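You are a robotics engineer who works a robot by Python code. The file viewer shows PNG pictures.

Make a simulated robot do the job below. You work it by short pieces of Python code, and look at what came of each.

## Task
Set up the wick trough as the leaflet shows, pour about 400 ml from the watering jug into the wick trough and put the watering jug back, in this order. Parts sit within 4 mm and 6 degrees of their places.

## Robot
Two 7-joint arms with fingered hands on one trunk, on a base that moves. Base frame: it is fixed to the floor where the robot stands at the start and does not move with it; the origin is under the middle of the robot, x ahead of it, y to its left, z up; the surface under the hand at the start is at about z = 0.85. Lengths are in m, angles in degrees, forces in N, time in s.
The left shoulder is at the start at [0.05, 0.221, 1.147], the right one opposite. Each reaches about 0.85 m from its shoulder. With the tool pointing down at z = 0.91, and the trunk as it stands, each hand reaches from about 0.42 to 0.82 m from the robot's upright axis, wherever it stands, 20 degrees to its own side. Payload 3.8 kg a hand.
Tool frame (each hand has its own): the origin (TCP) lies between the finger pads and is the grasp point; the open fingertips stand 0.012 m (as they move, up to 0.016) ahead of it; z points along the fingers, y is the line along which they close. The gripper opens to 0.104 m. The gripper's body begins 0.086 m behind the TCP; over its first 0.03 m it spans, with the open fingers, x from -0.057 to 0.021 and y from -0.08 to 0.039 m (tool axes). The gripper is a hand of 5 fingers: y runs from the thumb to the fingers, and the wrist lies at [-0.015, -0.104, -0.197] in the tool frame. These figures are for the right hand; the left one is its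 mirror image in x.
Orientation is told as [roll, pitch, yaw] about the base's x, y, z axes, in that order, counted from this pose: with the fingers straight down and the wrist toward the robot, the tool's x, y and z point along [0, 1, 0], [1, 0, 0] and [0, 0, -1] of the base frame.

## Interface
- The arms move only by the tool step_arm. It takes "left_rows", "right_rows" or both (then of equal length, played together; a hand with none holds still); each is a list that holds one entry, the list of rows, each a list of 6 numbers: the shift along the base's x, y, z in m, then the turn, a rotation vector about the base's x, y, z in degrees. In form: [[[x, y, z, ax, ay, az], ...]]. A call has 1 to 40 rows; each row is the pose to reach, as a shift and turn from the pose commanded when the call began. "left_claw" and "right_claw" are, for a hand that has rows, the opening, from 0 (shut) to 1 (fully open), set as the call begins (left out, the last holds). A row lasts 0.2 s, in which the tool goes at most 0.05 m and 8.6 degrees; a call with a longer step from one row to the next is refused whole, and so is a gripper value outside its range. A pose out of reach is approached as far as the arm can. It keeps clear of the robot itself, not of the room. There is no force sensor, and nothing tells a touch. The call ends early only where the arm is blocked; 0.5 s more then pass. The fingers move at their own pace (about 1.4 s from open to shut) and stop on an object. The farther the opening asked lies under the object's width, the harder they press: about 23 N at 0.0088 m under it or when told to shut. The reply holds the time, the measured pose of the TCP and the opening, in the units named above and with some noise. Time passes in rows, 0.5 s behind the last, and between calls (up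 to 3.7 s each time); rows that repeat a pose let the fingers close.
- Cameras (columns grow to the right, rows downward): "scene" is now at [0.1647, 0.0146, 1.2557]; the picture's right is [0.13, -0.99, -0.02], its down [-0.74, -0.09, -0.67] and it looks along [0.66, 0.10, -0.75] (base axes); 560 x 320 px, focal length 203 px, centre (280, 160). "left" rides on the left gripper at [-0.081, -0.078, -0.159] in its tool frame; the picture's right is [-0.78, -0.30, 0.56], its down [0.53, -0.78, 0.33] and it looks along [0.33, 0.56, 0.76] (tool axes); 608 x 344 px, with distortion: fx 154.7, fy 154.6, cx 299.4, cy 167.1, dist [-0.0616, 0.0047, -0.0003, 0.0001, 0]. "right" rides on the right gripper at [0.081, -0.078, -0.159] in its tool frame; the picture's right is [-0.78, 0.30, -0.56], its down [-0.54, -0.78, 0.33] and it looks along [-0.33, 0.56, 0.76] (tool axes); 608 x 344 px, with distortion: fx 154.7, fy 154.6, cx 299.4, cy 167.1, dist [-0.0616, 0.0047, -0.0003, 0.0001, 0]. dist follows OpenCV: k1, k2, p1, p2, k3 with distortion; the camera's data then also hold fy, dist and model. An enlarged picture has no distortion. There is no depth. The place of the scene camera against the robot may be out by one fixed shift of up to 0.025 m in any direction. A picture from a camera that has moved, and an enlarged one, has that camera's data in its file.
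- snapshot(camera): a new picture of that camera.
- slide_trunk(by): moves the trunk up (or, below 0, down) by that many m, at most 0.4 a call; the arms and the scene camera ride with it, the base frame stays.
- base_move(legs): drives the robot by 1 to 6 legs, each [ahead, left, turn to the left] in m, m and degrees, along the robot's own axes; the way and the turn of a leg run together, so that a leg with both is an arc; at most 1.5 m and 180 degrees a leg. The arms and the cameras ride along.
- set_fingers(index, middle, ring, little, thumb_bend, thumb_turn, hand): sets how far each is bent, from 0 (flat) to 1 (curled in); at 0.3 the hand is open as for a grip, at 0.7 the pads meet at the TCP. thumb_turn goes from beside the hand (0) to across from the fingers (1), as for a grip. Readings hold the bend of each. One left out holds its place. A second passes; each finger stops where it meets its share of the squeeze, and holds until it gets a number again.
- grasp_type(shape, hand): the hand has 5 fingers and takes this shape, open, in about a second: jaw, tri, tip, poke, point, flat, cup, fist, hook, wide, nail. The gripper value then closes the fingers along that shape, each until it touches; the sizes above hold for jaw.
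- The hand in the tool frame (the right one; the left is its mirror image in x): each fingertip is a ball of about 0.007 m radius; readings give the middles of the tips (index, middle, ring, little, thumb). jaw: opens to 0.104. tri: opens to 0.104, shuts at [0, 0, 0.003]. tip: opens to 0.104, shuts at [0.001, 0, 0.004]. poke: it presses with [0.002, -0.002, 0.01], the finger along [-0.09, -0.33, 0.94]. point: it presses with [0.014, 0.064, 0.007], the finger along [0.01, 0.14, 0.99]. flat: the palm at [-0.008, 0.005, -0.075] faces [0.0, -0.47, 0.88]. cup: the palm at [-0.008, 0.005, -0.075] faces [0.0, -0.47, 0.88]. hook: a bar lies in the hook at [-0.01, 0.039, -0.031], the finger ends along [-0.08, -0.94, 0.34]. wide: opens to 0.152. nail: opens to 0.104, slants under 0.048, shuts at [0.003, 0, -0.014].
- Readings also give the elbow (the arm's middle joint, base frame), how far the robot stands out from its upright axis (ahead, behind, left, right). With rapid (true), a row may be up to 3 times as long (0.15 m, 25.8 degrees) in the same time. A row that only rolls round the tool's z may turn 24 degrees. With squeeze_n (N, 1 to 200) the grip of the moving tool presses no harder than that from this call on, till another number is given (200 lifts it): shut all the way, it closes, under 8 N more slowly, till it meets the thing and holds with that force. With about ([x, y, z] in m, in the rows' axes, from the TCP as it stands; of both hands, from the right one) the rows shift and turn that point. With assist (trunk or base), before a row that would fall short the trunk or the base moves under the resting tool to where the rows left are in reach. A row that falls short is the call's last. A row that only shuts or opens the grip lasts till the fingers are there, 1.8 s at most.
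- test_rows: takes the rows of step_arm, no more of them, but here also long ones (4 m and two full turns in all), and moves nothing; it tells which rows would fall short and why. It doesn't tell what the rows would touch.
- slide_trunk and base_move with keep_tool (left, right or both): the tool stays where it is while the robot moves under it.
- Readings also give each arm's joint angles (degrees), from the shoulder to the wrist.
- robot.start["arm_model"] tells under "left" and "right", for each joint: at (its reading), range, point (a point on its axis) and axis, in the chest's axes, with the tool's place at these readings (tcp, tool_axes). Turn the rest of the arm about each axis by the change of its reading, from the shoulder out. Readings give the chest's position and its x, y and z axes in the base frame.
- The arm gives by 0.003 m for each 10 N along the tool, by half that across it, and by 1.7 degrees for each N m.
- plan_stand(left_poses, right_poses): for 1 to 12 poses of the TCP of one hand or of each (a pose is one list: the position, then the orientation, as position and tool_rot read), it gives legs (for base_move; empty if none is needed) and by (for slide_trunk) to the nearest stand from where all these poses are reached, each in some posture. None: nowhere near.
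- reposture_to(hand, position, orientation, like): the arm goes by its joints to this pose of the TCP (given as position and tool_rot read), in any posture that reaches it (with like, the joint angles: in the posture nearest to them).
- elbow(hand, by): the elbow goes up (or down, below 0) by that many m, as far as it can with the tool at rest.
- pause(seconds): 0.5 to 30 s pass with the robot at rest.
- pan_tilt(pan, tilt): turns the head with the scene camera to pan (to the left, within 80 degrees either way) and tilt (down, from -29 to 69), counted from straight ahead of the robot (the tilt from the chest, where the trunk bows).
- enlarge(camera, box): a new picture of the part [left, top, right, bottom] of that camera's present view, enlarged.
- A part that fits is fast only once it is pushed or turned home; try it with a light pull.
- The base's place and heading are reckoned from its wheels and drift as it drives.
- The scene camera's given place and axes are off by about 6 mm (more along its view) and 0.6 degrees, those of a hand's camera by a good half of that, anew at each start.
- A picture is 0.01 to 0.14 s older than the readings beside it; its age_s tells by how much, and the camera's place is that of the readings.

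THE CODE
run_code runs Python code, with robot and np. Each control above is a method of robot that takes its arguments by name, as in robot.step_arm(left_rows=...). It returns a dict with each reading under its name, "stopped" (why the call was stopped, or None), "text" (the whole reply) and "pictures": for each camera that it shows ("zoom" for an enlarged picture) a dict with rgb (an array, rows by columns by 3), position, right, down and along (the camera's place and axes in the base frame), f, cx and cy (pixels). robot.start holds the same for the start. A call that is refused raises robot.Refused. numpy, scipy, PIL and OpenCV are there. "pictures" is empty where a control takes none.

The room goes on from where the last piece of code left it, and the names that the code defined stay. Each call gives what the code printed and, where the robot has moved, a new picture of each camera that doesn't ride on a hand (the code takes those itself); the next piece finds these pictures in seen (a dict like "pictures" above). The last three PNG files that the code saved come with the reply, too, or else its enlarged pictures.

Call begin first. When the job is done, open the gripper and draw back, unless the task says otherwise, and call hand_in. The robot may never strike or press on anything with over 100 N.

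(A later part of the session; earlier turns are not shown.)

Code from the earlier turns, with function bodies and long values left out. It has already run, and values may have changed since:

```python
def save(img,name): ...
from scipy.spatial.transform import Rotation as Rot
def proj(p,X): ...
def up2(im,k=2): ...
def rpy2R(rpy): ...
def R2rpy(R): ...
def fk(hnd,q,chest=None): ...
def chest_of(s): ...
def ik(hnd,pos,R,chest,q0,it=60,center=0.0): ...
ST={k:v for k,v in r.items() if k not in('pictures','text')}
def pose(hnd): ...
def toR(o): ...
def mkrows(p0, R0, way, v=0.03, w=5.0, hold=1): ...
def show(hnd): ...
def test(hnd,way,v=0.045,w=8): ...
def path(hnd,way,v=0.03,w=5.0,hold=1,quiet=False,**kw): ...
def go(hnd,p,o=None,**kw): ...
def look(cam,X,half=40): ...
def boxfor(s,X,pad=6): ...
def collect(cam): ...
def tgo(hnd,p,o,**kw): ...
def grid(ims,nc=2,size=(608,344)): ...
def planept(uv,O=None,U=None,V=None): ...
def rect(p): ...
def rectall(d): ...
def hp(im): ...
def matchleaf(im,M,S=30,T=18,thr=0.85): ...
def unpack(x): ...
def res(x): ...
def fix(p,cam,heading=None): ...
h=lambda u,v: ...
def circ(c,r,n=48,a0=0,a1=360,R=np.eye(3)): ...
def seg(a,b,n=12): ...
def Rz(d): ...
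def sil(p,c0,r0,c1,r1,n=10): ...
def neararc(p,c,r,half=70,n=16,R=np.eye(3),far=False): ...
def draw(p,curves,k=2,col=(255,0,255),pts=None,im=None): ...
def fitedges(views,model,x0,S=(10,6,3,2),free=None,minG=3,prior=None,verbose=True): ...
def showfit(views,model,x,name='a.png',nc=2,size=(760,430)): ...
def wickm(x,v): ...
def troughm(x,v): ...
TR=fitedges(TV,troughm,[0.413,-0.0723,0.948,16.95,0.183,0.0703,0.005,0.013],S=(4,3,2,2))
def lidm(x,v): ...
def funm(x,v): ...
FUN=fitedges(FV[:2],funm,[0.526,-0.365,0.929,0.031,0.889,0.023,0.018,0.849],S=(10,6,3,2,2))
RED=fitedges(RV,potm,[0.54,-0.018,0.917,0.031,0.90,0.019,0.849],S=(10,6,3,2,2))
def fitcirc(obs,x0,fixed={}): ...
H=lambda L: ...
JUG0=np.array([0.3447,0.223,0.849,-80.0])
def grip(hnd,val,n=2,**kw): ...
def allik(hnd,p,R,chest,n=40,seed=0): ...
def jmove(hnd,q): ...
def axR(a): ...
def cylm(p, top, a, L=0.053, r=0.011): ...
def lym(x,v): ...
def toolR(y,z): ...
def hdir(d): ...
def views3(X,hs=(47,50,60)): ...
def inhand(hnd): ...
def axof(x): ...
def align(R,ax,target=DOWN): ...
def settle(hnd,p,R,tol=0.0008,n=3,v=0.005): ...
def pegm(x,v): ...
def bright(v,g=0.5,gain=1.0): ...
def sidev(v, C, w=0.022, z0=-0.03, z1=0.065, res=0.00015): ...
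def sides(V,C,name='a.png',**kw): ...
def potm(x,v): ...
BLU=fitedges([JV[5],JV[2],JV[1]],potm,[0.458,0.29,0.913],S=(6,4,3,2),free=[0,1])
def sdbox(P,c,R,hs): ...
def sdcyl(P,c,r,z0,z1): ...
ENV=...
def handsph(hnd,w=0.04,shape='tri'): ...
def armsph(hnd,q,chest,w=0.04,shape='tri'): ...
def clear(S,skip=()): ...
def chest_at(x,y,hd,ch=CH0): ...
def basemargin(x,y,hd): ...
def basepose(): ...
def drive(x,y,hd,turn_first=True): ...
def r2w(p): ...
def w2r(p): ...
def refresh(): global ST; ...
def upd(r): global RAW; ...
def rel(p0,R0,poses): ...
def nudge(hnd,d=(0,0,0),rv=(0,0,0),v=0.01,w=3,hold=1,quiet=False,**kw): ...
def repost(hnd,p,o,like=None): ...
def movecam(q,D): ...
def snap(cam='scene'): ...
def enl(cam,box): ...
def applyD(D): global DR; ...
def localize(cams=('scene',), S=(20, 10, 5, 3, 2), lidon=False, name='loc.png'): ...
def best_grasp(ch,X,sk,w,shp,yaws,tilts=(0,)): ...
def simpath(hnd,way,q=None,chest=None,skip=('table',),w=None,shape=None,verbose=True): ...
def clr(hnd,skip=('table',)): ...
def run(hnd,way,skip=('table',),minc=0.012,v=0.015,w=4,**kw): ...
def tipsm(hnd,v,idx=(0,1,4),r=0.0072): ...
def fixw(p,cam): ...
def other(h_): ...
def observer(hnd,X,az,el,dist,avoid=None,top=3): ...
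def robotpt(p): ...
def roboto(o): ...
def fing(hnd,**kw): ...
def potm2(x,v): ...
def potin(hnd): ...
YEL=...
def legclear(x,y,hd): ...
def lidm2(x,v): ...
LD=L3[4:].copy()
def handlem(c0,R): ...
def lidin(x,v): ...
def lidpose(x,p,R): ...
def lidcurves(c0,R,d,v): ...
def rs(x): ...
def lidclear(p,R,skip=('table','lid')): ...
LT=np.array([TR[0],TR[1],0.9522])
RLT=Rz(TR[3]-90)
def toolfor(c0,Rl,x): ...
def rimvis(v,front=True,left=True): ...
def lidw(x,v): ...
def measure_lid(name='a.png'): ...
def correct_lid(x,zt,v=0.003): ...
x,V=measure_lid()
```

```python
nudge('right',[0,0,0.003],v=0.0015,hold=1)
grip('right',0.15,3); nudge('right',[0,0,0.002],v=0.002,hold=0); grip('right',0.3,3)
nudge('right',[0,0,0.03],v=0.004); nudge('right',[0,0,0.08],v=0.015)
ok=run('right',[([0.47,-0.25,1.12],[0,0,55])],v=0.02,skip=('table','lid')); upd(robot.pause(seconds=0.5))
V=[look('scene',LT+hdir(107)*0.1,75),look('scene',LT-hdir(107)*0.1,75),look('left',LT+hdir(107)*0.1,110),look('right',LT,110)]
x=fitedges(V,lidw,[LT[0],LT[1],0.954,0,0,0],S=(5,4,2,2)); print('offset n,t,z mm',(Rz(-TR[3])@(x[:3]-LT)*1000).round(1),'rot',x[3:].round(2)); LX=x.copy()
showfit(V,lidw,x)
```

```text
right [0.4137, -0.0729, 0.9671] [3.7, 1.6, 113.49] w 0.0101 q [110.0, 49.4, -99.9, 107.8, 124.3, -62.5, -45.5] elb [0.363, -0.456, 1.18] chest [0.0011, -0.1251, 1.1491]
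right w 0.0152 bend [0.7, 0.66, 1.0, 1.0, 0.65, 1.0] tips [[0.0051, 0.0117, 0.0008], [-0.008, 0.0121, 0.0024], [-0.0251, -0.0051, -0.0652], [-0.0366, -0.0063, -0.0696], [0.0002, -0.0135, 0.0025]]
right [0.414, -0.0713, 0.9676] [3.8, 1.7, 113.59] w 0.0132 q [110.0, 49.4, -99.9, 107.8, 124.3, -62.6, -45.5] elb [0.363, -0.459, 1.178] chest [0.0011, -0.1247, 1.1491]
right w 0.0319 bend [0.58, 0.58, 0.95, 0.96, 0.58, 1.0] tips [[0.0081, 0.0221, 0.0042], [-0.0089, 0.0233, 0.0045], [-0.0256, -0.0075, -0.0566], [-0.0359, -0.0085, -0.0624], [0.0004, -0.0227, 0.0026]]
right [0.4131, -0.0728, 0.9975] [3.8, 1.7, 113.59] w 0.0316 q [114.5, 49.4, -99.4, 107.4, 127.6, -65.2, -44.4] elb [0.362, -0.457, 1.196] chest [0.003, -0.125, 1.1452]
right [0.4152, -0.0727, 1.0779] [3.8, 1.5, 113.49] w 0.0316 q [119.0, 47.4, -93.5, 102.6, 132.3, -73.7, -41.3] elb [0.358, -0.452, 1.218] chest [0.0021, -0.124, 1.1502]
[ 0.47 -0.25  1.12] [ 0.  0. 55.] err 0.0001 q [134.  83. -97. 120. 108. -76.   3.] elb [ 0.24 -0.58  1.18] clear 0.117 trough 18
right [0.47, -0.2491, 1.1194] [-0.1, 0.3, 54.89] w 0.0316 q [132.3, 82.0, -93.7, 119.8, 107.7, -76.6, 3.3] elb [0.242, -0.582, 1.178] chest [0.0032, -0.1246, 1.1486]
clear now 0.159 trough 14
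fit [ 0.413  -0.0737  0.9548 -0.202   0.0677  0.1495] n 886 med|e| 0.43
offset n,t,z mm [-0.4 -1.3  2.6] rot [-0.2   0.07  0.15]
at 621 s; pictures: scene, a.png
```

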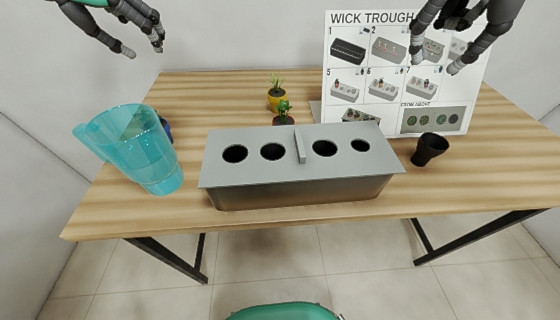

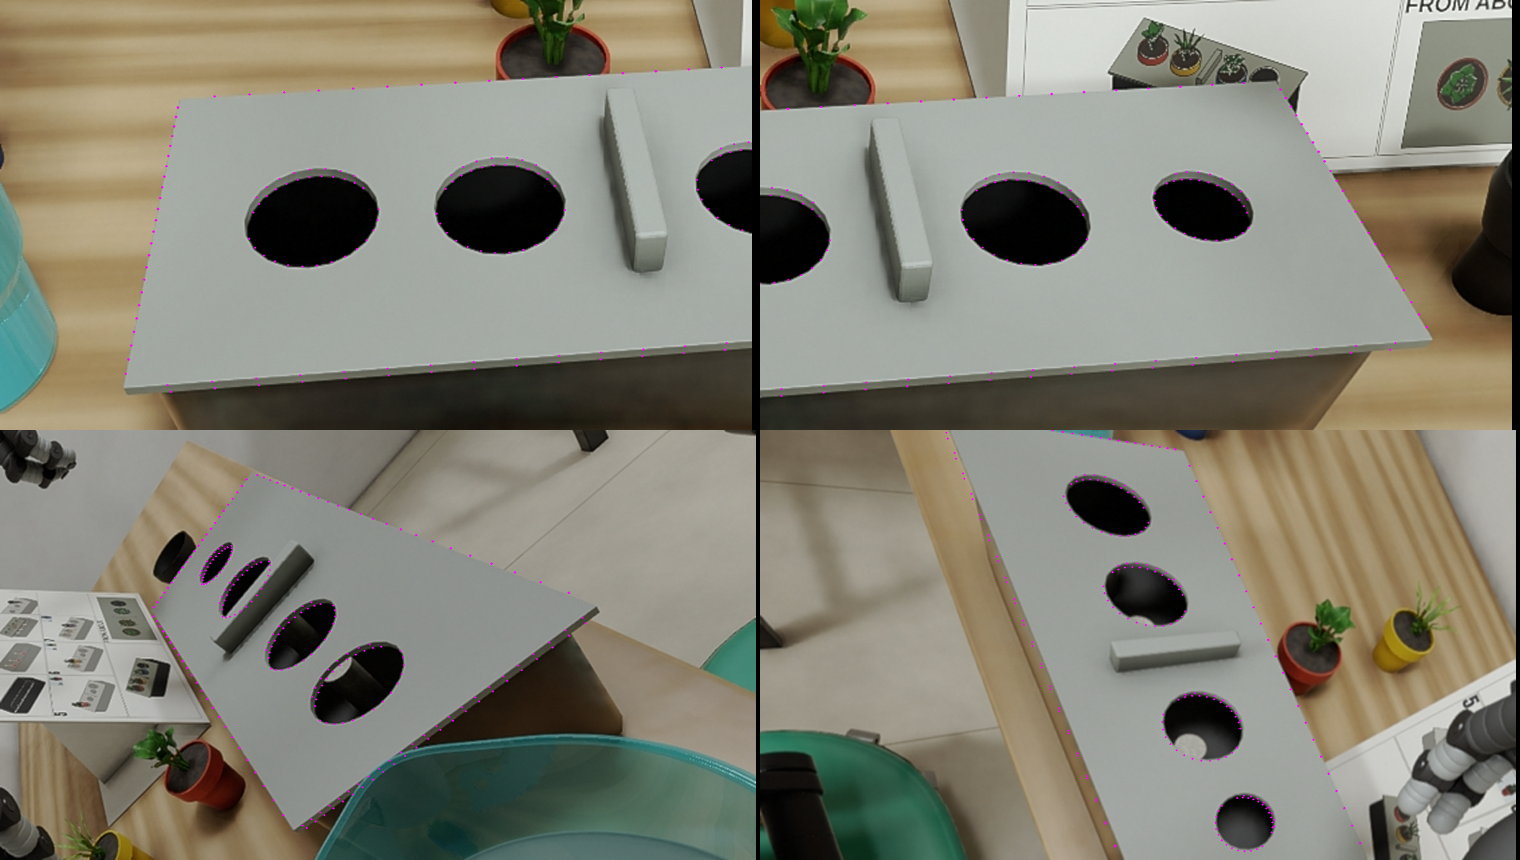

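```python
import inspect
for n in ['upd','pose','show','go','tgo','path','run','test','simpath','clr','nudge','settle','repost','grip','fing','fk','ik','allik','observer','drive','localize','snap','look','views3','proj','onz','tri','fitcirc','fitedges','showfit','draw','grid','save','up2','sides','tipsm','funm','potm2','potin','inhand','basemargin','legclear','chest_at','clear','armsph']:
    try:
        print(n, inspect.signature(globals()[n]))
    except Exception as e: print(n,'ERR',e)
ENV.pop('lid',None)
for k,v in ENV.items(): print(k,v)
print(FUN,RED,YEL,BLU,LX,TR,JUG0)
```

```text
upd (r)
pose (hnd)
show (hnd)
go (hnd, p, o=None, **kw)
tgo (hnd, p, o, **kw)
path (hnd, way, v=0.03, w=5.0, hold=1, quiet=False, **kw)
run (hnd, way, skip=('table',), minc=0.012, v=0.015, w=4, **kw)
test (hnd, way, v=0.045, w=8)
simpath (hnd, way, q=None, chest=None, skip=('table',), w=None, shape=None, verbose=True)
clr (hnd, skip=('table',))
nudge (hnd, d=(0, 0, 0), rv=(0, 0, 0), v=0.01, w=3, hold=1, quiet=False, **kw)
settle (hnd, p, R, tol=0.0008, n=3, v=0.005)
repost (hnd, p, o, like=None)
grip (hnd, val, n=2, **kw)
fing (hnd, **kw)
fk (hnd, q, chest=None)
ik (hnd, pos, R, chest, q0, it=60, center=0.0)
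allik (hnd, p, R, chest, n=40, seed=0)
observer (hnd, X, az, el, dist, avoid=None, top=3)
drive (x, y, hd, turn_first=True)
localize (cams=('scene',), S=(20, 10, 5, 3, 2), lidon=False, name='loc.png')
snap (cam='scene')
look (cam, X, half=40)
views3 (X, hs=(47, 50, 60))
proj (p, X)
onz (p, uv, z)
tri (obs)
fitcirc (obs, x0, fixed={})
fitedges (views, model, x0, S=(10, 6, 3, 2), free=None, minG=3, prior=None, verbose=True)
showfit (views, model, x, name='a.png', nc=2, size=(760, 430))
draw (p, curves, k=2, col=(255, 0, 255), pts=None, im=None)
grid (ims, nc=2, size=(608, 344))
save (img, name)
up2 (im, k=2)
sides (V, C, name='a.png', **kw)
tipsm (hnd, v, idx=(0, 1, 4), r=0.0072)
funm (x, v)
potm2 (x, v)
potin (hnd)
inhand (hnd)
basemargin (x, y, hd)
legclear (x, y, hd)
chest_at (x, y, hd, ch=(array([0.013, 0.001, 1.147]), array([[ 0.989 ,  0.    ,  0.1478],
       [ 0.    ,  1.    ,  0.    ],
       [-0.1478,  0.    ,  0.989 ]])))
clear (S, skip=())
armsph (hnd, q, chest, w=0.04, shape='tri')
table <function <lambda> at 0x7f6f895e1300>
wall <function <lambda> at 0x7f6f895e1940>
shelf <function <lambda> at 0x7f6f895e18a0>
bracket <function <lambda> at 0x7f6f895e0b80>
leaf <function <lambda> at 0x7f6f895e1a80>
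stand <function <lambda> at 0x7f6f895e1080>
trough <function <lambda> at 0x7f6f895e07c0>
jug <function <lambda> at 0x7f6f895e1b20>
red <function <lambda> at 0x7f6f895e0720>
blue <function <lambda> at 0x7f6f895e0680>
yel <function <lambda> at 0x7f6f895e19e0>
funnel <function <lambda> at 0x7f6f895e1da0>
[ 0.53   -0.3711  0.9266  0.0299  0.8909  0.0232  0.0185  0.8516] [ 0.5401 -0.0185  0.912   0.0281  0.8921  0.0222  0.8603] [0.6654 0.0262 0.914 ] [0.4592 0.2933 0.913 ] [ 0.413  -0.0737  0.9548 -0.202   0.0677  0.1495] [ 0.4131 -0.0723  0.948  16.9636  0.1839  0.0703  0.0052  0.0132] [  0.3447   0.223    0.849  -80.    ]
at 621 s; pictures: none, as the robot has not moved
```

```python
v=snap('scene')
save(up2(v['rgb']) if False else v['rgb'],'s.png') if False else None
from PIL import Image
Image.fromarray(v['rgb']).resize((1120,640),Image.LANCZOS).save('s.png')
```

```text
at 621 s; pictures: s.png
```

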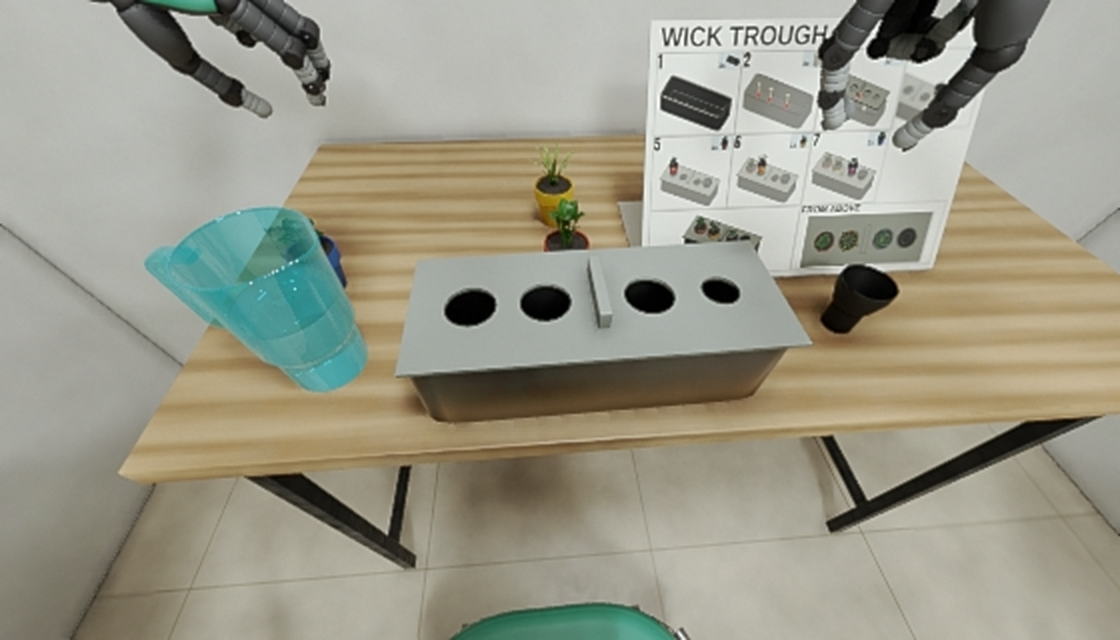

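```python
X=np.array([FUN[0],FUN[1],0.89])
V=[look('scene',X,47),look('right',X,50)]
x=fitedges(V,funm,FUN,free=[0,1],S=(30,20,10,5,3))
x2=fitedges(V,funm,x,S=(5,3,2))
showfit(V,funm,x2)
save(grid([v['rgb'] for v in V],2,(760,430)),'b.png')
```

```text
fit [ 0.5301 -0.3711  0.9266  0.0299  0.8909  0.0232  0.0185  0.8516] n 226 med|e| 0.9
fit [ 0.5316 -0.372   0.9237  0.03    0.8908  0.0246  0.0182  0.8498] n 217 med|e| 0.35
at 621 s; pictures: a.png, b.png
```

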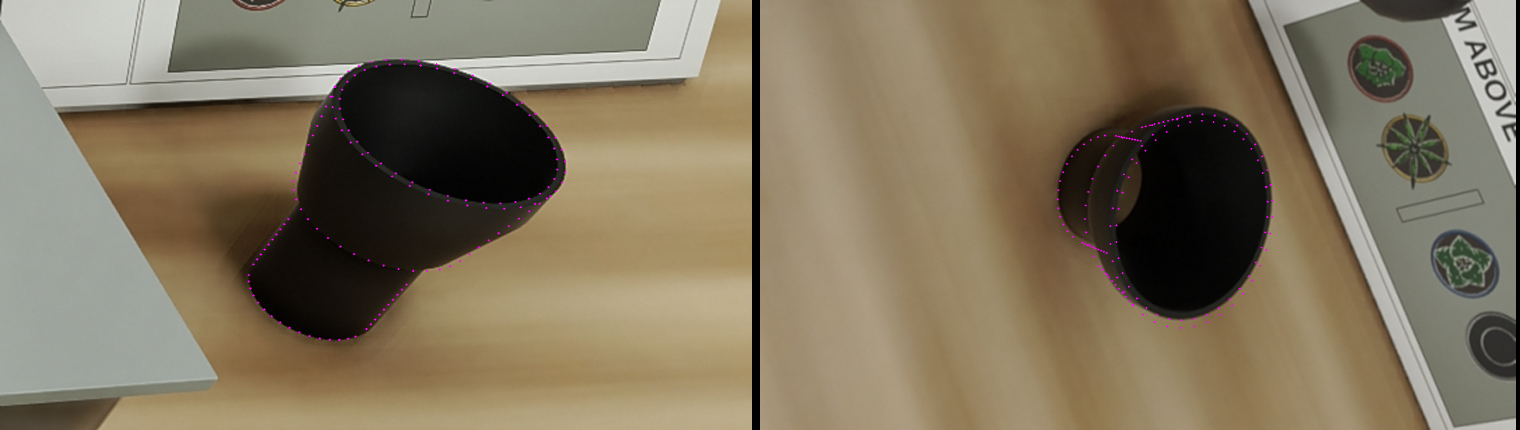

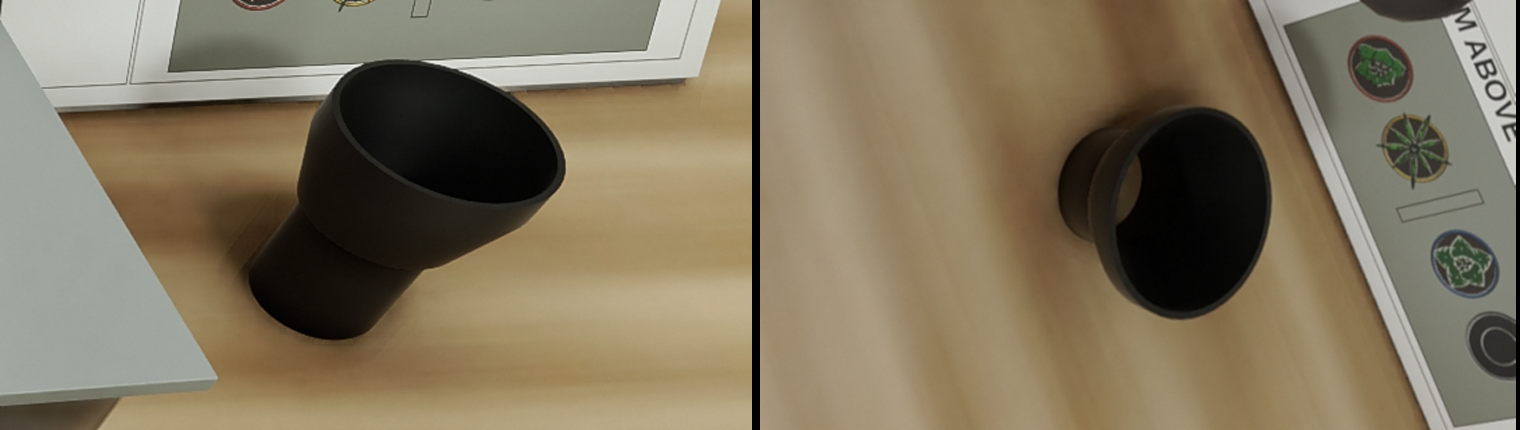

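```python
FUN=x2.copy()
RL=Rz(TR[3]-90+LX[5])
def hole(i): return np.array([LX[0],LX[1],0.9545])+RL@np.array([[-0.1255,-0.0522,0.0522,0.1255][i],0,0])
for i in range(4): print(hole(i))
print(LD)
for yaw in (17,30,45):
    o=[0,0,yaw]; R=rpy2R(o); off=-R@np.array([-0.0015,0,0])
    F=np.array([FUN[0],FUN[1],0.921])+off; H=hole(3)+off
    print(yaw)
    simpath('right',[(F+[0,0,0.15],o),(F,o),(F+[0,0,0.16],o),(H+[0,0,0.12],o),(H+[0,0,0.031],o)],skip=('table','funnel'),w=0.081,shape='jaw')
```

```text
[0.3761 0.0462 0.9545]
[ 0.3977 -0.0238  0.9545]
[ 0.4284 -0.1236  0.9545]
[ 0.45   -0.1937  0.9545]
[0.1857 0.0735 0.0042 0.0255 0.0193 0.0522 0.1255 0.02   0.006  0.037 ]
17
[ 0.531 -0.371  1.071] [ 0.  0. 17.] err 0.0001 q [129.  94. -97. 119.  84. -78.  25.] elb [ 0.2  -0.6   1.14] clear 0.125 leaf 23
[ 0.531 -0.371  0.921] [ 0.  0. 17.] err 0.0001 q [ 118.  100. -112.  124.   68.  -56.   30.] elb [ 0.17 -0.61  1.12] clear 0.054 leaf 23
[ 0.531 -0.371  1.081] [ 0.  0. 17.] err 0.0001 q [130.  94. -96. 119.  85. -79.  25.] elb [ 0.2  -0.6   1.15] clear 0.057 leaf 23
[ 0.45  -0.192  1.074] [ 0.  0. 17.] err 0.0001 q [130.  71. -96. 135.  81. -83.  64.] elb [ 0.28 -0.55  1.2 ] clear 0.113 trough 22
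[ 0.45  -0.192  0.986] [ 0.  0. 17.] err 0.0001 q [ 121.   74. -104.  140.   65.  -75.   70.] elb [ 0.28 -0.56  1.18] clear 0.025 trough 22
30
[ 0.531 -0.371  1.071] [ 0.  0. 30.] err 0.0001 q [129.  95. -97. 116.  92. -75.   9.] elb [ 0.19 -0.6   1.14] clear 0.121 leaf 23
[ 0.531 -0.371  0.921] [ 0.  0. 30.] err 0.0001 q [ 118.  100. -112.  120.   80.  -53.    9.] elb [ 0.17 -0.61  1.12] clear 0.050 leaf 23
[ 0.531 -0.371  1.081] [ 0.  0. 30.] err 0.0001 q [130.  94. -96. 115.  93. -77.   9.] elb [ 0.2  -0.6   1.14] clear 0.053 leaf 23
[ 0.449 -0.192  1.074] [ 0.  0. 30.] err 0.0001 q [130.  75. -96. 134.  86. -76.  48.] elb [ 0.27 -0.56  1.19] clear 0.113 trough 22
[ 0.449 -0.192  0.986] [ 0.  0. 30.] err 0.0001 q [ 121.   79. -104.  139.   70.  -67.   52.] elb [ 0.26 -0.57  1.17] clear 0.025 trough 22
45
[ 0.531 -0.371  1.071] [ 0.  0. 45.] err 0.0001 q [128.  94. -98. 110. 103. -75. -10.] elb [ 0.2  -0.6   1.14] clear 0.120 leaf 22
[ 0.531 -0.371  0.921] [ 0.  0. 45.] err 0.0001 q [ 118.   99. -112.  115.   95.  -53.  -15.] elb [ 0.18 -0.61  1.13] clear 0.048 leaf 22
[ 0.531 -0.371  1.081] [ 0.  0. 45.] err 0.0001 q [129.  93. -97. 109. 103. -76. -10.] elb [ 0.2  -0.6   1.15] clear 0.052 leaf 22
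[ 0.449 -0.193  1.074] [ 0.  0. 45.] err 0.0001 q [129.  78. -97. 131.  94. -70.  28.] elb [ 0.26 -0.57  1.19] clear 0.113 trough 22
[ 0.449 -0.193  0.986] [ 0.  0. 45.] err 0.0001 q [ 121.   81. -105.  136.   80.  -60.   31.] elb [ 0.25 -0.58  1.16] clear 0.025 trough 22
at 621 s; pictures: none, as the robot has not moved
```

```python
o=[0,0,30]; R=rpy2R(o); off=-R@np.array([-0.0015,0,0])
F=np.array([FUN[0],FUN[1],0.921])+off
upd(robot.grasp_type(shape='jaw',hand='right')); grip('right',0.80,4,squeeze_n=10)
run('right',[(F+[0,0,0.16],o),(F+[0,0,0.06],o)])
settle('right',F+[0,0,0.06],o)
X=np.array([FUN[0],FUN[1],0.90])
V=[look('scene',X,47),look('right',X,60)]
def funm2(x,v):
    cx,cy,zt=x[:3]; rt,rm,rs=x[3:6]; hm,H=x[6:8]
    return [circ([cx,cy,zt],rt-0.002,40),neararc(v,[cx,cy,zt],rt,85,24,far=True),neararc(v,[cx,cy,zt-hm],rm,70),neararc(v,[cx,cy,zt-H],rs,70)]+sil(v,[cx,cy,zt-H],rs,[cx,cy,zt-H+0.022],rs)
x0=[FUN[0],FUN[1],0.9245,0.030,0.0246,0.0182,0.034,0.0745]
xs=fitedges(V[:1],funm2,x0,free=[0,1],S=(10,5,3,2))
xr=fitedges(V[1:],funm2,x0,free=[0,1],S=(20,10,5,3,2))
xa=fitedges(V,funm2,xr,S=(10,5,3,2))
showfit(V,funm2,xa)
```

```text
right w 0.0841 bend [0.38, 0.38, 0.38, 0.38, 0.38, 0.98] tips [[0.0061, 0.0498, 0.0042], [-0.0114, 0.0487, 0.004], [-0.0269, 0.0495, 0.0002], [-0.042, 0.05, -0.0148], [0.0004, -0.0497, 0.0024]]
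[ 0.531 -0.371  1.081] [ 0.  0. 30.] err 0.0001 q [130.  94. -97. 115.  93. -77.   9.] elb [ 0.2  -0.6   1.14] clear 0.125 leaf 22
[ 0.531 -0.371  0.981] [ 0.  0. 30.] err 0.0001 q [ 122.  100. -106.  120.   85.  -62.    8.] elb [ 0.17 -0.61  1.13] clear 0.046 funnel 14
right [0.5311, -0.3714, 1.0815] [0.2, 0.0, 29.79] w 0.0841 q [126.8, 93.8, -92.4, 114.2, 93.7, -77.4, 8.9] elb [0.2, -0.602, 1.141] chest [0.0046, -0.1247, 1.1435]
right [0.5312, -0.371, 0.9828] [-0.1, 0.0, 30.19] w 0.0841 q [116.5, 99.6, -98.9, 120.2, 86.7, -62.4, 8.3] elb [0.173, -0.613, 1.128] chest [0.0049, -0.1247, 1.1435]
clear now 0.047 funnel 14
right [0.5306, -0.3717, 0.9801] [0.1, -0.3, 30.19] w 0.0841 q [116.2, 99.9, -98.9, 120.1, 86.8, -61.7, 8.1] elb [0.171, -0.611, 1.124] chest [0.0048, -0.1248, 1.1435]
fit [ 0.5308 -0.3717  0.9245  0.03    0.0246  0.0182  0.034   0.0745] n 87 med|e| 0.34
fit [ 0.5305 -0.3704  0.9245  0.03    0.0246  0.0182  0.034   0.0745] n 90 med|e| 0.46
fit [ 0.5298 -0.3707  0.9254  0.0299  0.0227  0.0189  0.0342  0.0727] n 195 med|e| 0.49
at 631 s; pictures: scene, a.png
```

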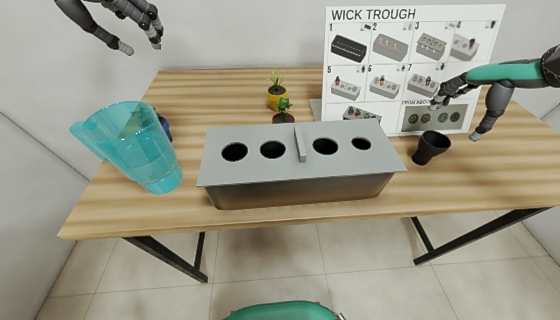

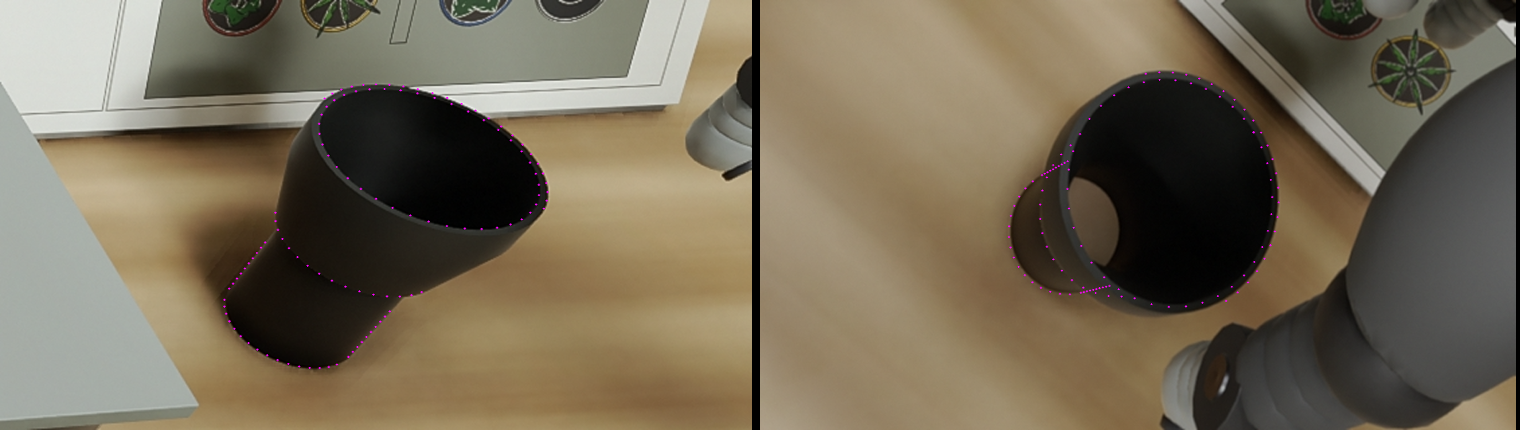

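```python
FC=np.array([0.5303,-0.3708,0.925]); F=np.array([FC[0],FC[1],0.922])+off
go('right',F+[0,0,0.025],o,v=0.01); settle('right',F+[0,0,0.025],o)
go('right',F,o,v=0.006); settle('right',F,o)
V=[look('scene',X,47),look('right',X+[0,0,0.015],80)]
xr=fitedges(V[1:],funm2,[FC[0],FC[1],0.925,0.030,0.0246,0.0184,0.034,0.0745],free=[0,1],S=(10,5,3,2))
save(grid([draw(v,funm2(xr,v)+tipsm('right',v)) for v in V],2,(760,430)),'a.png')
print(rpy2R(ST['right_tool_rot']).T@(xr[:3]-pose('right')[0]))
```

```text
right [0.5305, -0.369, 0.9467] [0.2, -0.3, 29.99] w 0.0841 q [112.5, 100.2, -101.5, 120.8, 83.6, -56.2, 9.1] elb [0.169, -0.609, 1.129] chest [0.0049, -0.1247, 1.1435]
right [0.5311, -0.368, 0.9464] [0.1, -0.2, 29.99] w 0.0841 q [112.2, 100.0, -101.4, 120.8, 83.5, -56.1, 9.3] elb [0.169, -0.613, 1.124] chest [0.005, -0.1246, 1.1435]
right [0.5313, -0.3704, 0.9224] [-0.3, 0.4, 29.99] w 0.0841 q [110.9, 100.2, -103.2, 120.7, 81.7, -53.7, 9.3] elb [0.171, -0.612, 1.124] chest [0.0054, -0.1235, 1.1404]
right [0.5295, -0.3693, 0.9213] [-0.1, 0.3, 30.09] w 0.0841 q [110.6, 100.2, -103.2, 120.8, 81.6, -53.3, 9.5] elb [0.167, -0.612, 1.122] chest [0.0056, -0.1233, 1.1404]
fit [ 0.531  -0.3716  0.925   0.03    0.0246  0.0184  0.034   0.0745] n 65 med|e| 0.54
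[-0.0027  0.0001 -0.0037]
at 639 s; pictures: scene, a.png
```

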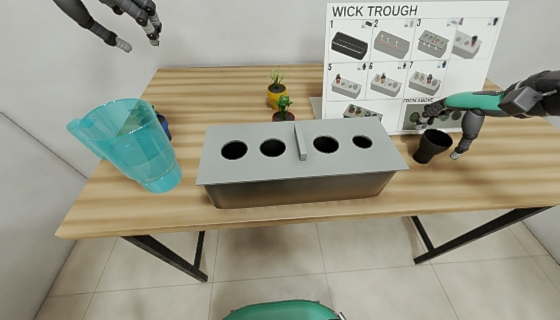

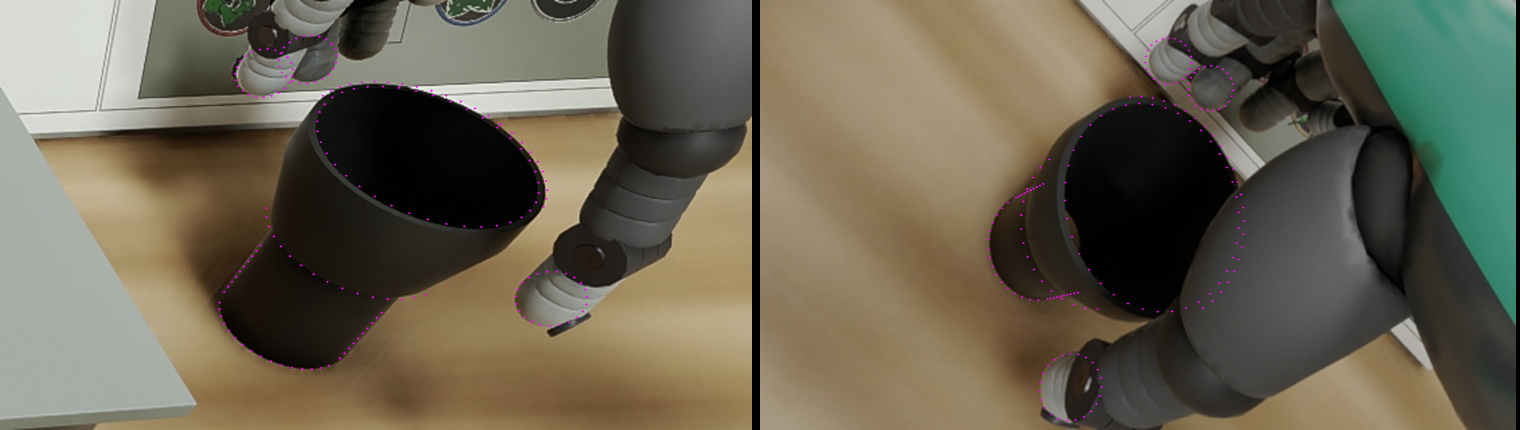

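```python
grip('right',0.68,3,squeeze_n=10)
fing('right',index=0.7,middle=0.7,thumb_bend=0.7)
show('right')
def funin(x,v):
    S=v['ST']; p=np.array(S['right_position']); R=rpy2R(S['right_tool_rot']); a=R@axof(x); c_=p+R@x[:3]; A=axR(a)
    return [circ(c_,0.028,40,R=A),neararc(v,c_,0.030,85,24,R=A,far=True),neararc(v,c_+a*0.0745,0.0184,70,R=A)]+sil(v,c_+a*0.0745,0.0184,c_+a*0.052,0.0184)
V=[look('scene',X,47),look('right',X+[0,0,0.015],80)]
fi=fitedges(V,funin,[-0.002,0,-0.003,0,0],S=(10,5,3,2))
save(grid([draw(v,funin(fi,v)+tipsm('right',v)) for v in V],2,(760,430)),'a.png')
```

```text
right w 0.0733 bend [0.42, 0.42, 0.43, 0.43, 0.42, 0.99] tips [[0.006, 0.0433, 0.0041], [-0.0106, 0.0427, 0.0049], [-0.0272, 0.0428, -0.0005], [-0.0425, 0.0453, -0.0126], [0.0002, -0.0426, 0.0034]]
right fingers w 0.0538 bend [0.41, 0.43, 0.43, 0.44, 0.61, 1.0] tips [[0.0094, 0.042, 0.0058], [-0.0133, 0.0407, 0.0078], [-0.0272, 0.0428, -0.0005], [-0.0423, 0.0433, -0.0122], [-0.001, -0.0258, 0.0049]]
right [0.5303, -0.3699, 0.9234] [-0.1, 0.0, 29.99] w 0.0538 q [110.7, 100.3, -103.0, 120.9, 81.7, -53.4, 9.5] elb [0.169, -0.61, 1.122] chest [0.005, -0.1234, 1.1405]
fit [-0.0024  0.0013 -0.002  -0.2106  2.9627] n 92 med|e| 0.5
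at 641 s; pictures: scene, a.png
```

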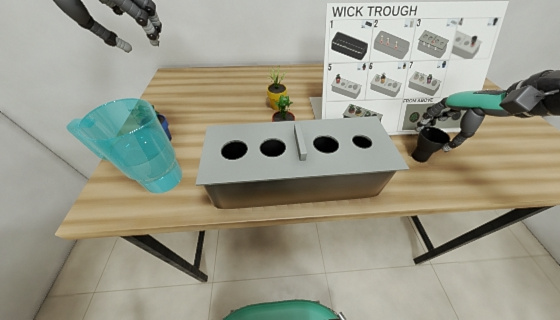

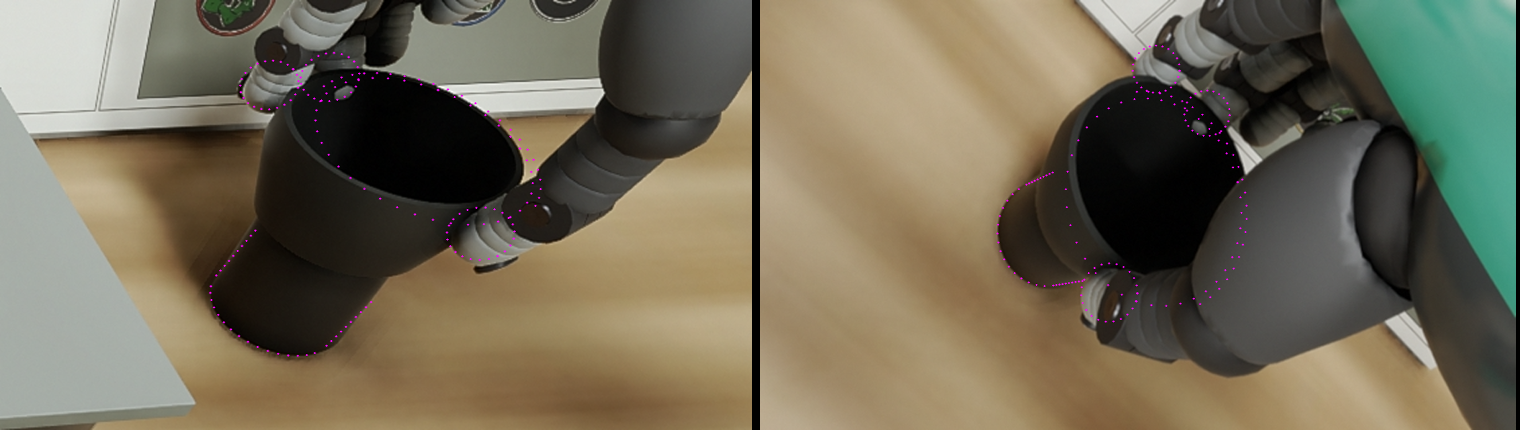

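```python
fi=fitedges(V,funin,[-0.002,0.009,-0.003,0,-3],S=(10,5,3,2))
save(grid([draw(v,funin(fi,v)) for v in V],2,(760,430)),'a.png')
```

```text
fit [-0.0024  0.0085 -0.0009 -0.8641 -3.2001] n 152 med|e| 0.5
at 641 s; pictures: a.png
```

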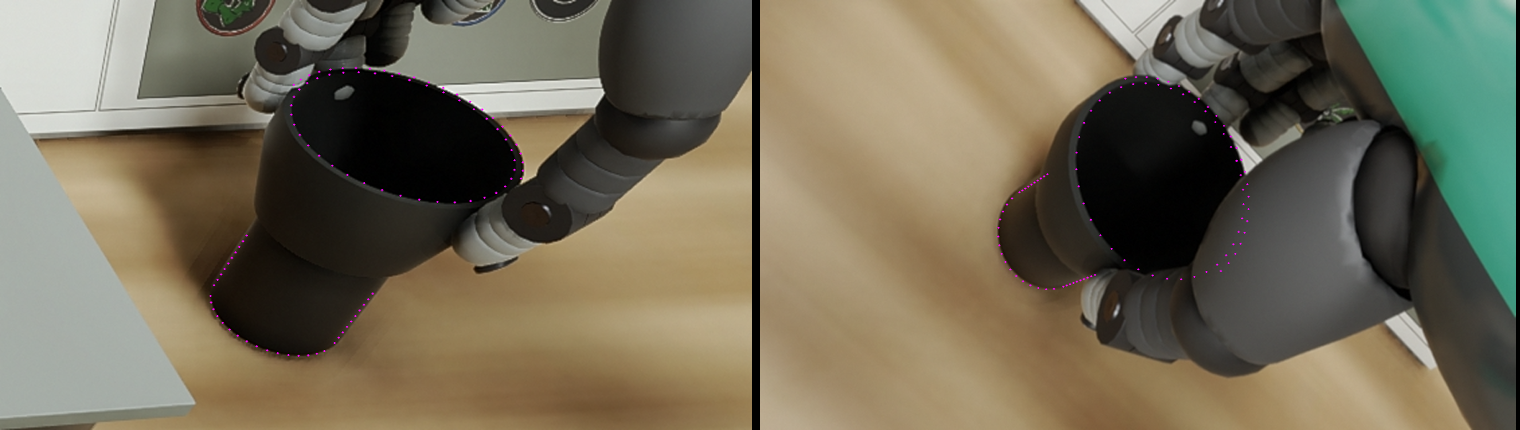

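```python
nudge('right',[0,0,0.03],v=0.006,hold=2)
print(ST['right_fingertips'],ST['right_width'])
p,R=pose('right'); X=p+R@[0,0.008,0.03]
V=[look('scene',X,47),look('right',X,80)]
fi=fitedges(V,funin,fi,S=(10,5,3,2))
save(grid([draw(v,funin(fi,v)) for v in V],2,(760,430)),'a.png')
```

```text
right [0.5292, -0.3704, 0.9519] [-0.1, 0.1, 29.99] w 0.0538 q [112.1, 100.5, -99.2, 121.2, 84.4, -58.0, 9.0] elb [0.167, -0.612, 1.121] chest [0.0055, -0.1235, 1.1404]
[[0.0087, 0.0426, 0.0055], [-0.0147, 0.041, 0.008], [-0.0283, 0.0428, -0.0001], [-0.0423, 0.0433, -0.0122], [-0.0019, -0.026, 0.0058]] 0.0538
fit [-0.0023  0.0085 -0.0019  2.2252 -2.4951] n 134 med|e| 0.7
at 643 s; pictures: scene, a.png
```

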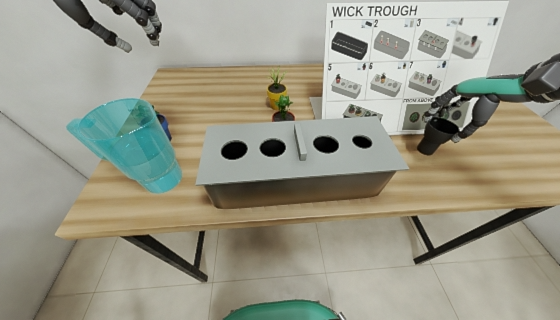

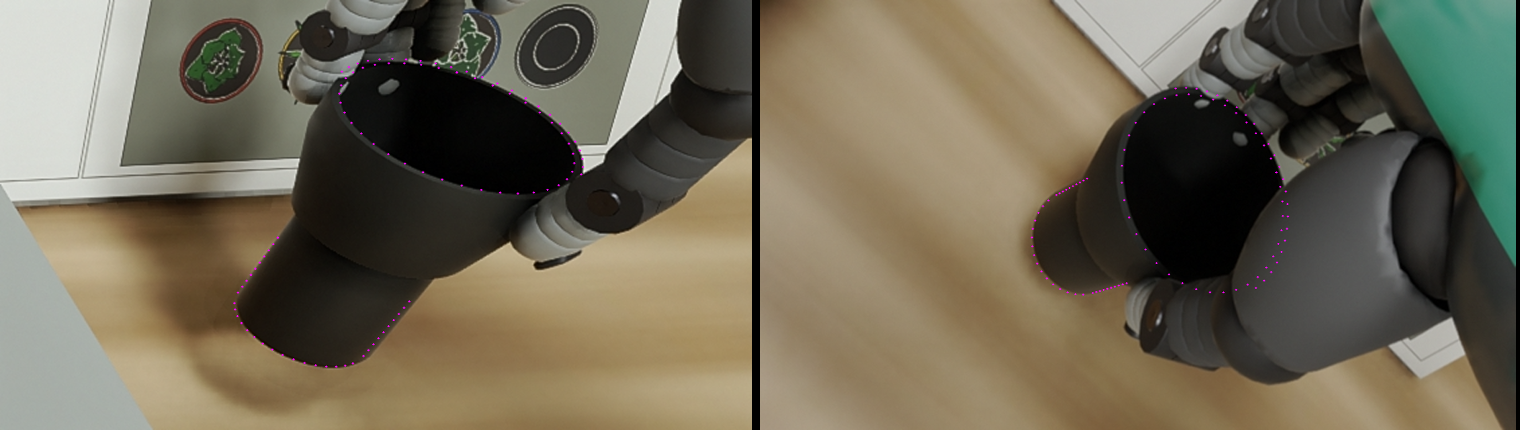

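```python
nudge('right',[0,0,0.115],v=0.012,hold=4)
print(ST['right_fingertips'],ST['right_width'])
p,R=pose('right'); X=p+R@[0,0.008,0.03]
V=[look('scene',X,55),look('right',X,80)]
fi=fitedges(V,funin,fi,S=(10,5,3,2))
save(grid([draw(v,funin(fi,v)) for v in V],2,(760,430)),'a.png')
```

```text
right [0.5292, -0.3716, 1.0656] [-0.1, 0.1, 29.99] w 0.0537 q [117.8, 94.9, -85.2, 115.7, 93.4, -75.5, 8.8] elb [0.196, -0.607, 1.138] chest [0.0055, -0.1234, 1.1404]
[[0.0087, 0.0426, 0.0055], [-0.0147, 0.041, 0.008], [-0.0283, 0.0428, -0.0001], [-0.0423, 0.0433, -0.0122], [-0.0019, -0.026, 0.0058]] 0.0537
fit [-0.002   0.0092 -0.0034  2.6419 -2.6896] n 140 med|e| 0.64
at 646 s; pictures: scene, a.png
```

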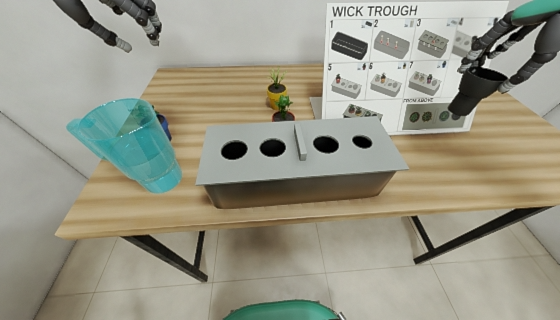

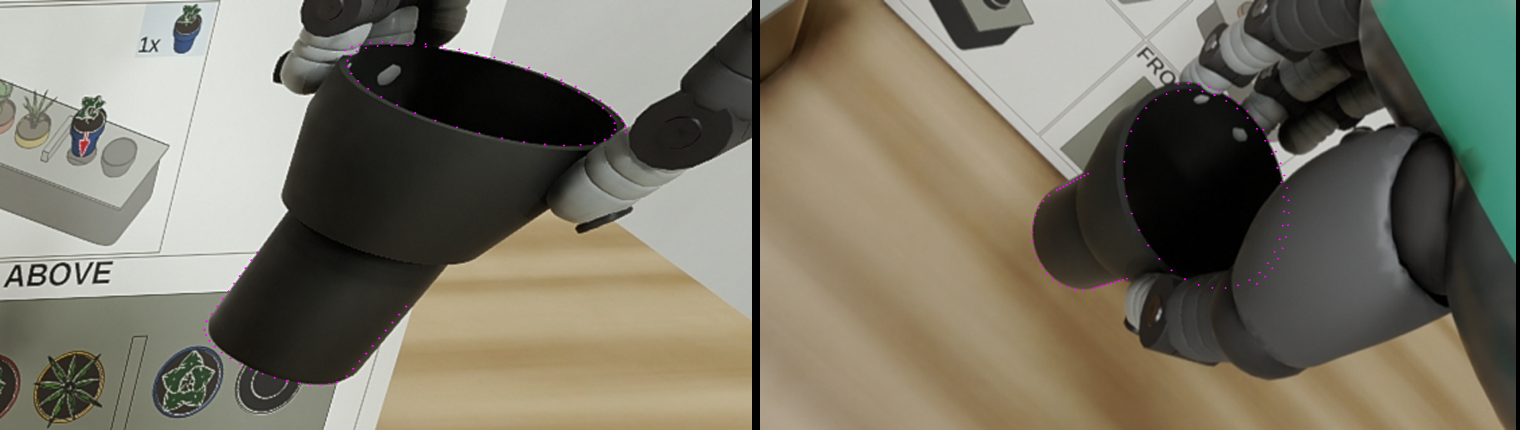

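```python
def placepose(xin,Rnom,bottom,L):
    a=axof(xin); R=toR(Rnom); aw=R@a; k=np.cross(aw,[0,0,-1.]); s=np.linalg.norm(k)
    R=Rot.from_rotvec(k/s*np.arcsin(s)).as_matrix()@R if s>1e-9 else R
    return np.array(bottom)-R@(np.array(xin[:3])+a*L),R
H3=hole(3)
p,R=placepose(fi,[0,0,30],H3+[0,0,0.035],0.0745); print(p,R2rpy(R))
run('right',[(p,R)],skip=('table','funnel'),v=0.012)
ENV.pop('funnel',None)
ob=observer('left',H3+[0,0,0.01],115,25,0.28)
ob2=observer('left',H3+[0,0,0.01],100,30,0.25)
```

```text
[ 0.4412 -0.1966  1.0601] [-2.6419 -2.6896 30.062 ]
[ 0.441 -0.197  1.06 ] [-3. -3. 30.] err 0.0001 q [119.  78. -84. 139.  80. -79.  49.] elb [ 0.27 -0.57  1.17] clear 0.098 trough 11
right [0.4428, -0.1949, 1.0617] [-2.4, -2.7, 29.69] w 0.0537 q [114.2, 77.2, -79.8, 138.7, 79.8, -79.7, 49.8] elb [0.272, -0.565, 1.167] chest [0.0045, -0.1239, 1.1423]
clear now 0.100 trough 11
obs (array([ 0.5263, -0.0207,  1.0519]), [20, -45, -60], 0.036, 0.107, -0.96)
obs (array([ 0.5053, -0.0663,  1.0519]), [20, -45, -75], 0.026, 0.058, -0.66)
obs (array([ 0.502 , -0.0539,  1.0164]), [20, -30, -75], 0.02, 0.065, -0.44)
obs (array([ 0.5717, -0.0707,  1.0231]), [20, -30, -75], 0.025, 0.084, -0.76)
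obs (array([ 0.5429, -0.1088,  1.0231]), [20, -30, -90], 0.019, 0.039, -0.52)
obs (array([ 0.575 , -0.0831,  1.0586]), [20, -45, -75], 0.014, 0.083, -1.07)
at 650 s; pictures: scene
```

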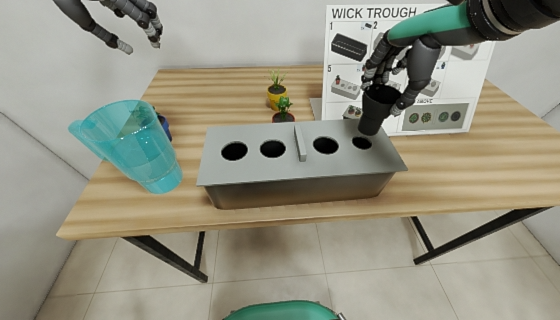

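```python
for az,el,d in[(115,28,0.33),(105,30,0.32),(110,35,0.30)]:
    print(az,el,d); ob=observer('left',H3+[0,0,0.01],az,el,d)
s=snap('left'); print(s['position'],proj(s,H3))
save(up2(s['rgb']),'a.png')
```

```text
115 28 0.33
obs (array([ 0.4573, -0.058 ,  1.053 ]), [20, -30, -90], 0.063, 0.062, -0.31)
obs (array([ 0.4861, -0.0198,  1.053 ]), [20, -30, -75], 0.061, 0.092, -0.48)
obs (array([0.504 , 0.0245, 1.053 ]), [20, -30, -60], 0.069, 0.136, -0.73)
105 30 0.32
obs (array([ 0.5375, -0.0162,  1.0581]), [20, -30, -75], 0.059, 0.106, -0.67)
obs (array([ 0.5087, -0.0544,  1.0581]), [20, -30, -90], 0.056, 0.063, -0.45)
obs (array([0.554 , 0.0128, 1.0672]), [0, -45, -45], 0.053, 0.158, -1.24)
110 35 0.3
obs (array([ 0.5252, -0.053 ,  1.0702]), [20, -30, -75], 0.071, 0.069, -0.67)
obs (array([ 0.5285, -0.0654,  1.1057]), [20, -45, -75], 0.059, 0.074, -0.94)
obs (array([ 0.5431, -0.0087,  1.0702]), [20, -30, -60], 0.071, 0.117, -0.96)
[0.3079 0.2802 1.194 ] [[356.1104  71.0121]]
at 650 s; pictures: a.png
```

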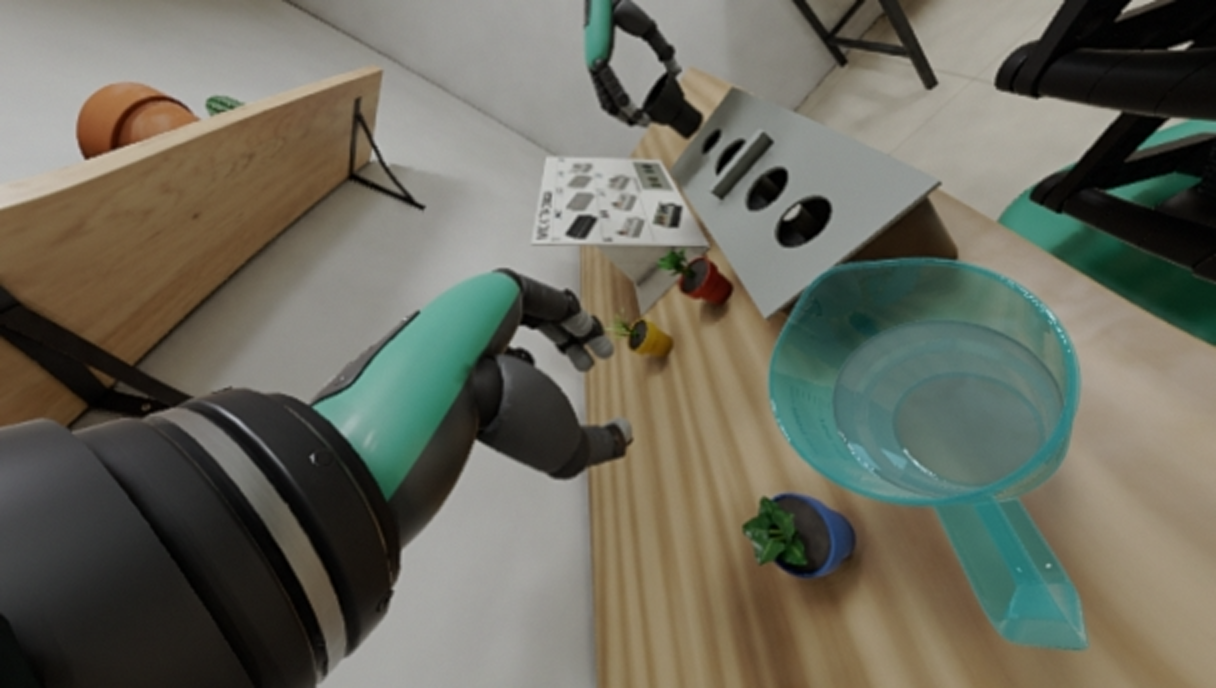

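```python
run('left',[([0.52,0.03,1.10],[20,-25,-72]),([0.525,-0.02,1.07],[20,-30,-72])],v=0.015)
p,R=placepose(fi,[0,0,30],H3+[0,0,0.010],0.0745)
go('right',p,R,v=0.008); settle('right',p,R)
V=views3(H3+[0,0,0.03],(47,45,70))
fi=fitedges(V,funin,fi,S=(10,5,3,2))
def holem(r):
    return lambda x,v:[circ([x[0],x[1],x[2]],r,40)]
save(grid([draw(v,funin(fi,v)+holem(0.0193)(H3,v)) for v in V],2,(760,430)),'a.png')
```

```text
[0.52 0.03 1.1 ] [ 20. -25. -72.] err 0.0001 q [ 96.  44. -72.  98. 114. -45. -45.] elb [0.14 0.34 1.13] clear 0.071 jug 11
[ 0.525 -0.02   1.07 ] [ 20. -30. -72.] err 0.0001 q [ 92.  41. -74. 100. 109. -35. -42.] elb [0.16 0.33 1.12] clear 0.071 red 11
left [0.5193, 0.0293, 1.1024] [20.0, -25.0, -72.11] w 0.0381 q [94.3, 44.1, -69.9, 97.5, 112.6, -46.4, -44.9] elb [0.145, 0.34, 1.134] chest [0.0036, -0.1254, 1.1468]
left [0.5249, -0.02, 1.0689] [19.9, -30.0, -72.11] w 0.0381 q [89.1, 40.6, -71.6, 100.2, 107.6, -36.4, -41.9] elb [0.156, 0.327, 1.11] chest [0.0037, -0.1254, 1.1468]
clear now 0.072 red 11
right [0.4403, -0.1974, 1.0346] [-2.8, -2.6, 29.79] w 0.0537 q [110.1, 78.8, -82.0, 141.2, 74.4, -76.8, 51.0] elb [0.264, -0.569, 1.159] chest [0.0036, -0.1254, 1.1468]
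right [0.4422, -0.1989, 1.0357] [-2.3, -2.8, 29.69] w 0.0537 q [109.9, 79.3, -81.8, 140.9, 74.7, -76.2, 50.6] elb [0.261, -0.573, 1.16] chest [0.0036, -0.1254, 1.1468]
fit [ 0.0009  0.0082 -0.0028  2.2551 -2.3852] n 153 med|e| 0.79
at 659 s; pictures: scene, a.png
```

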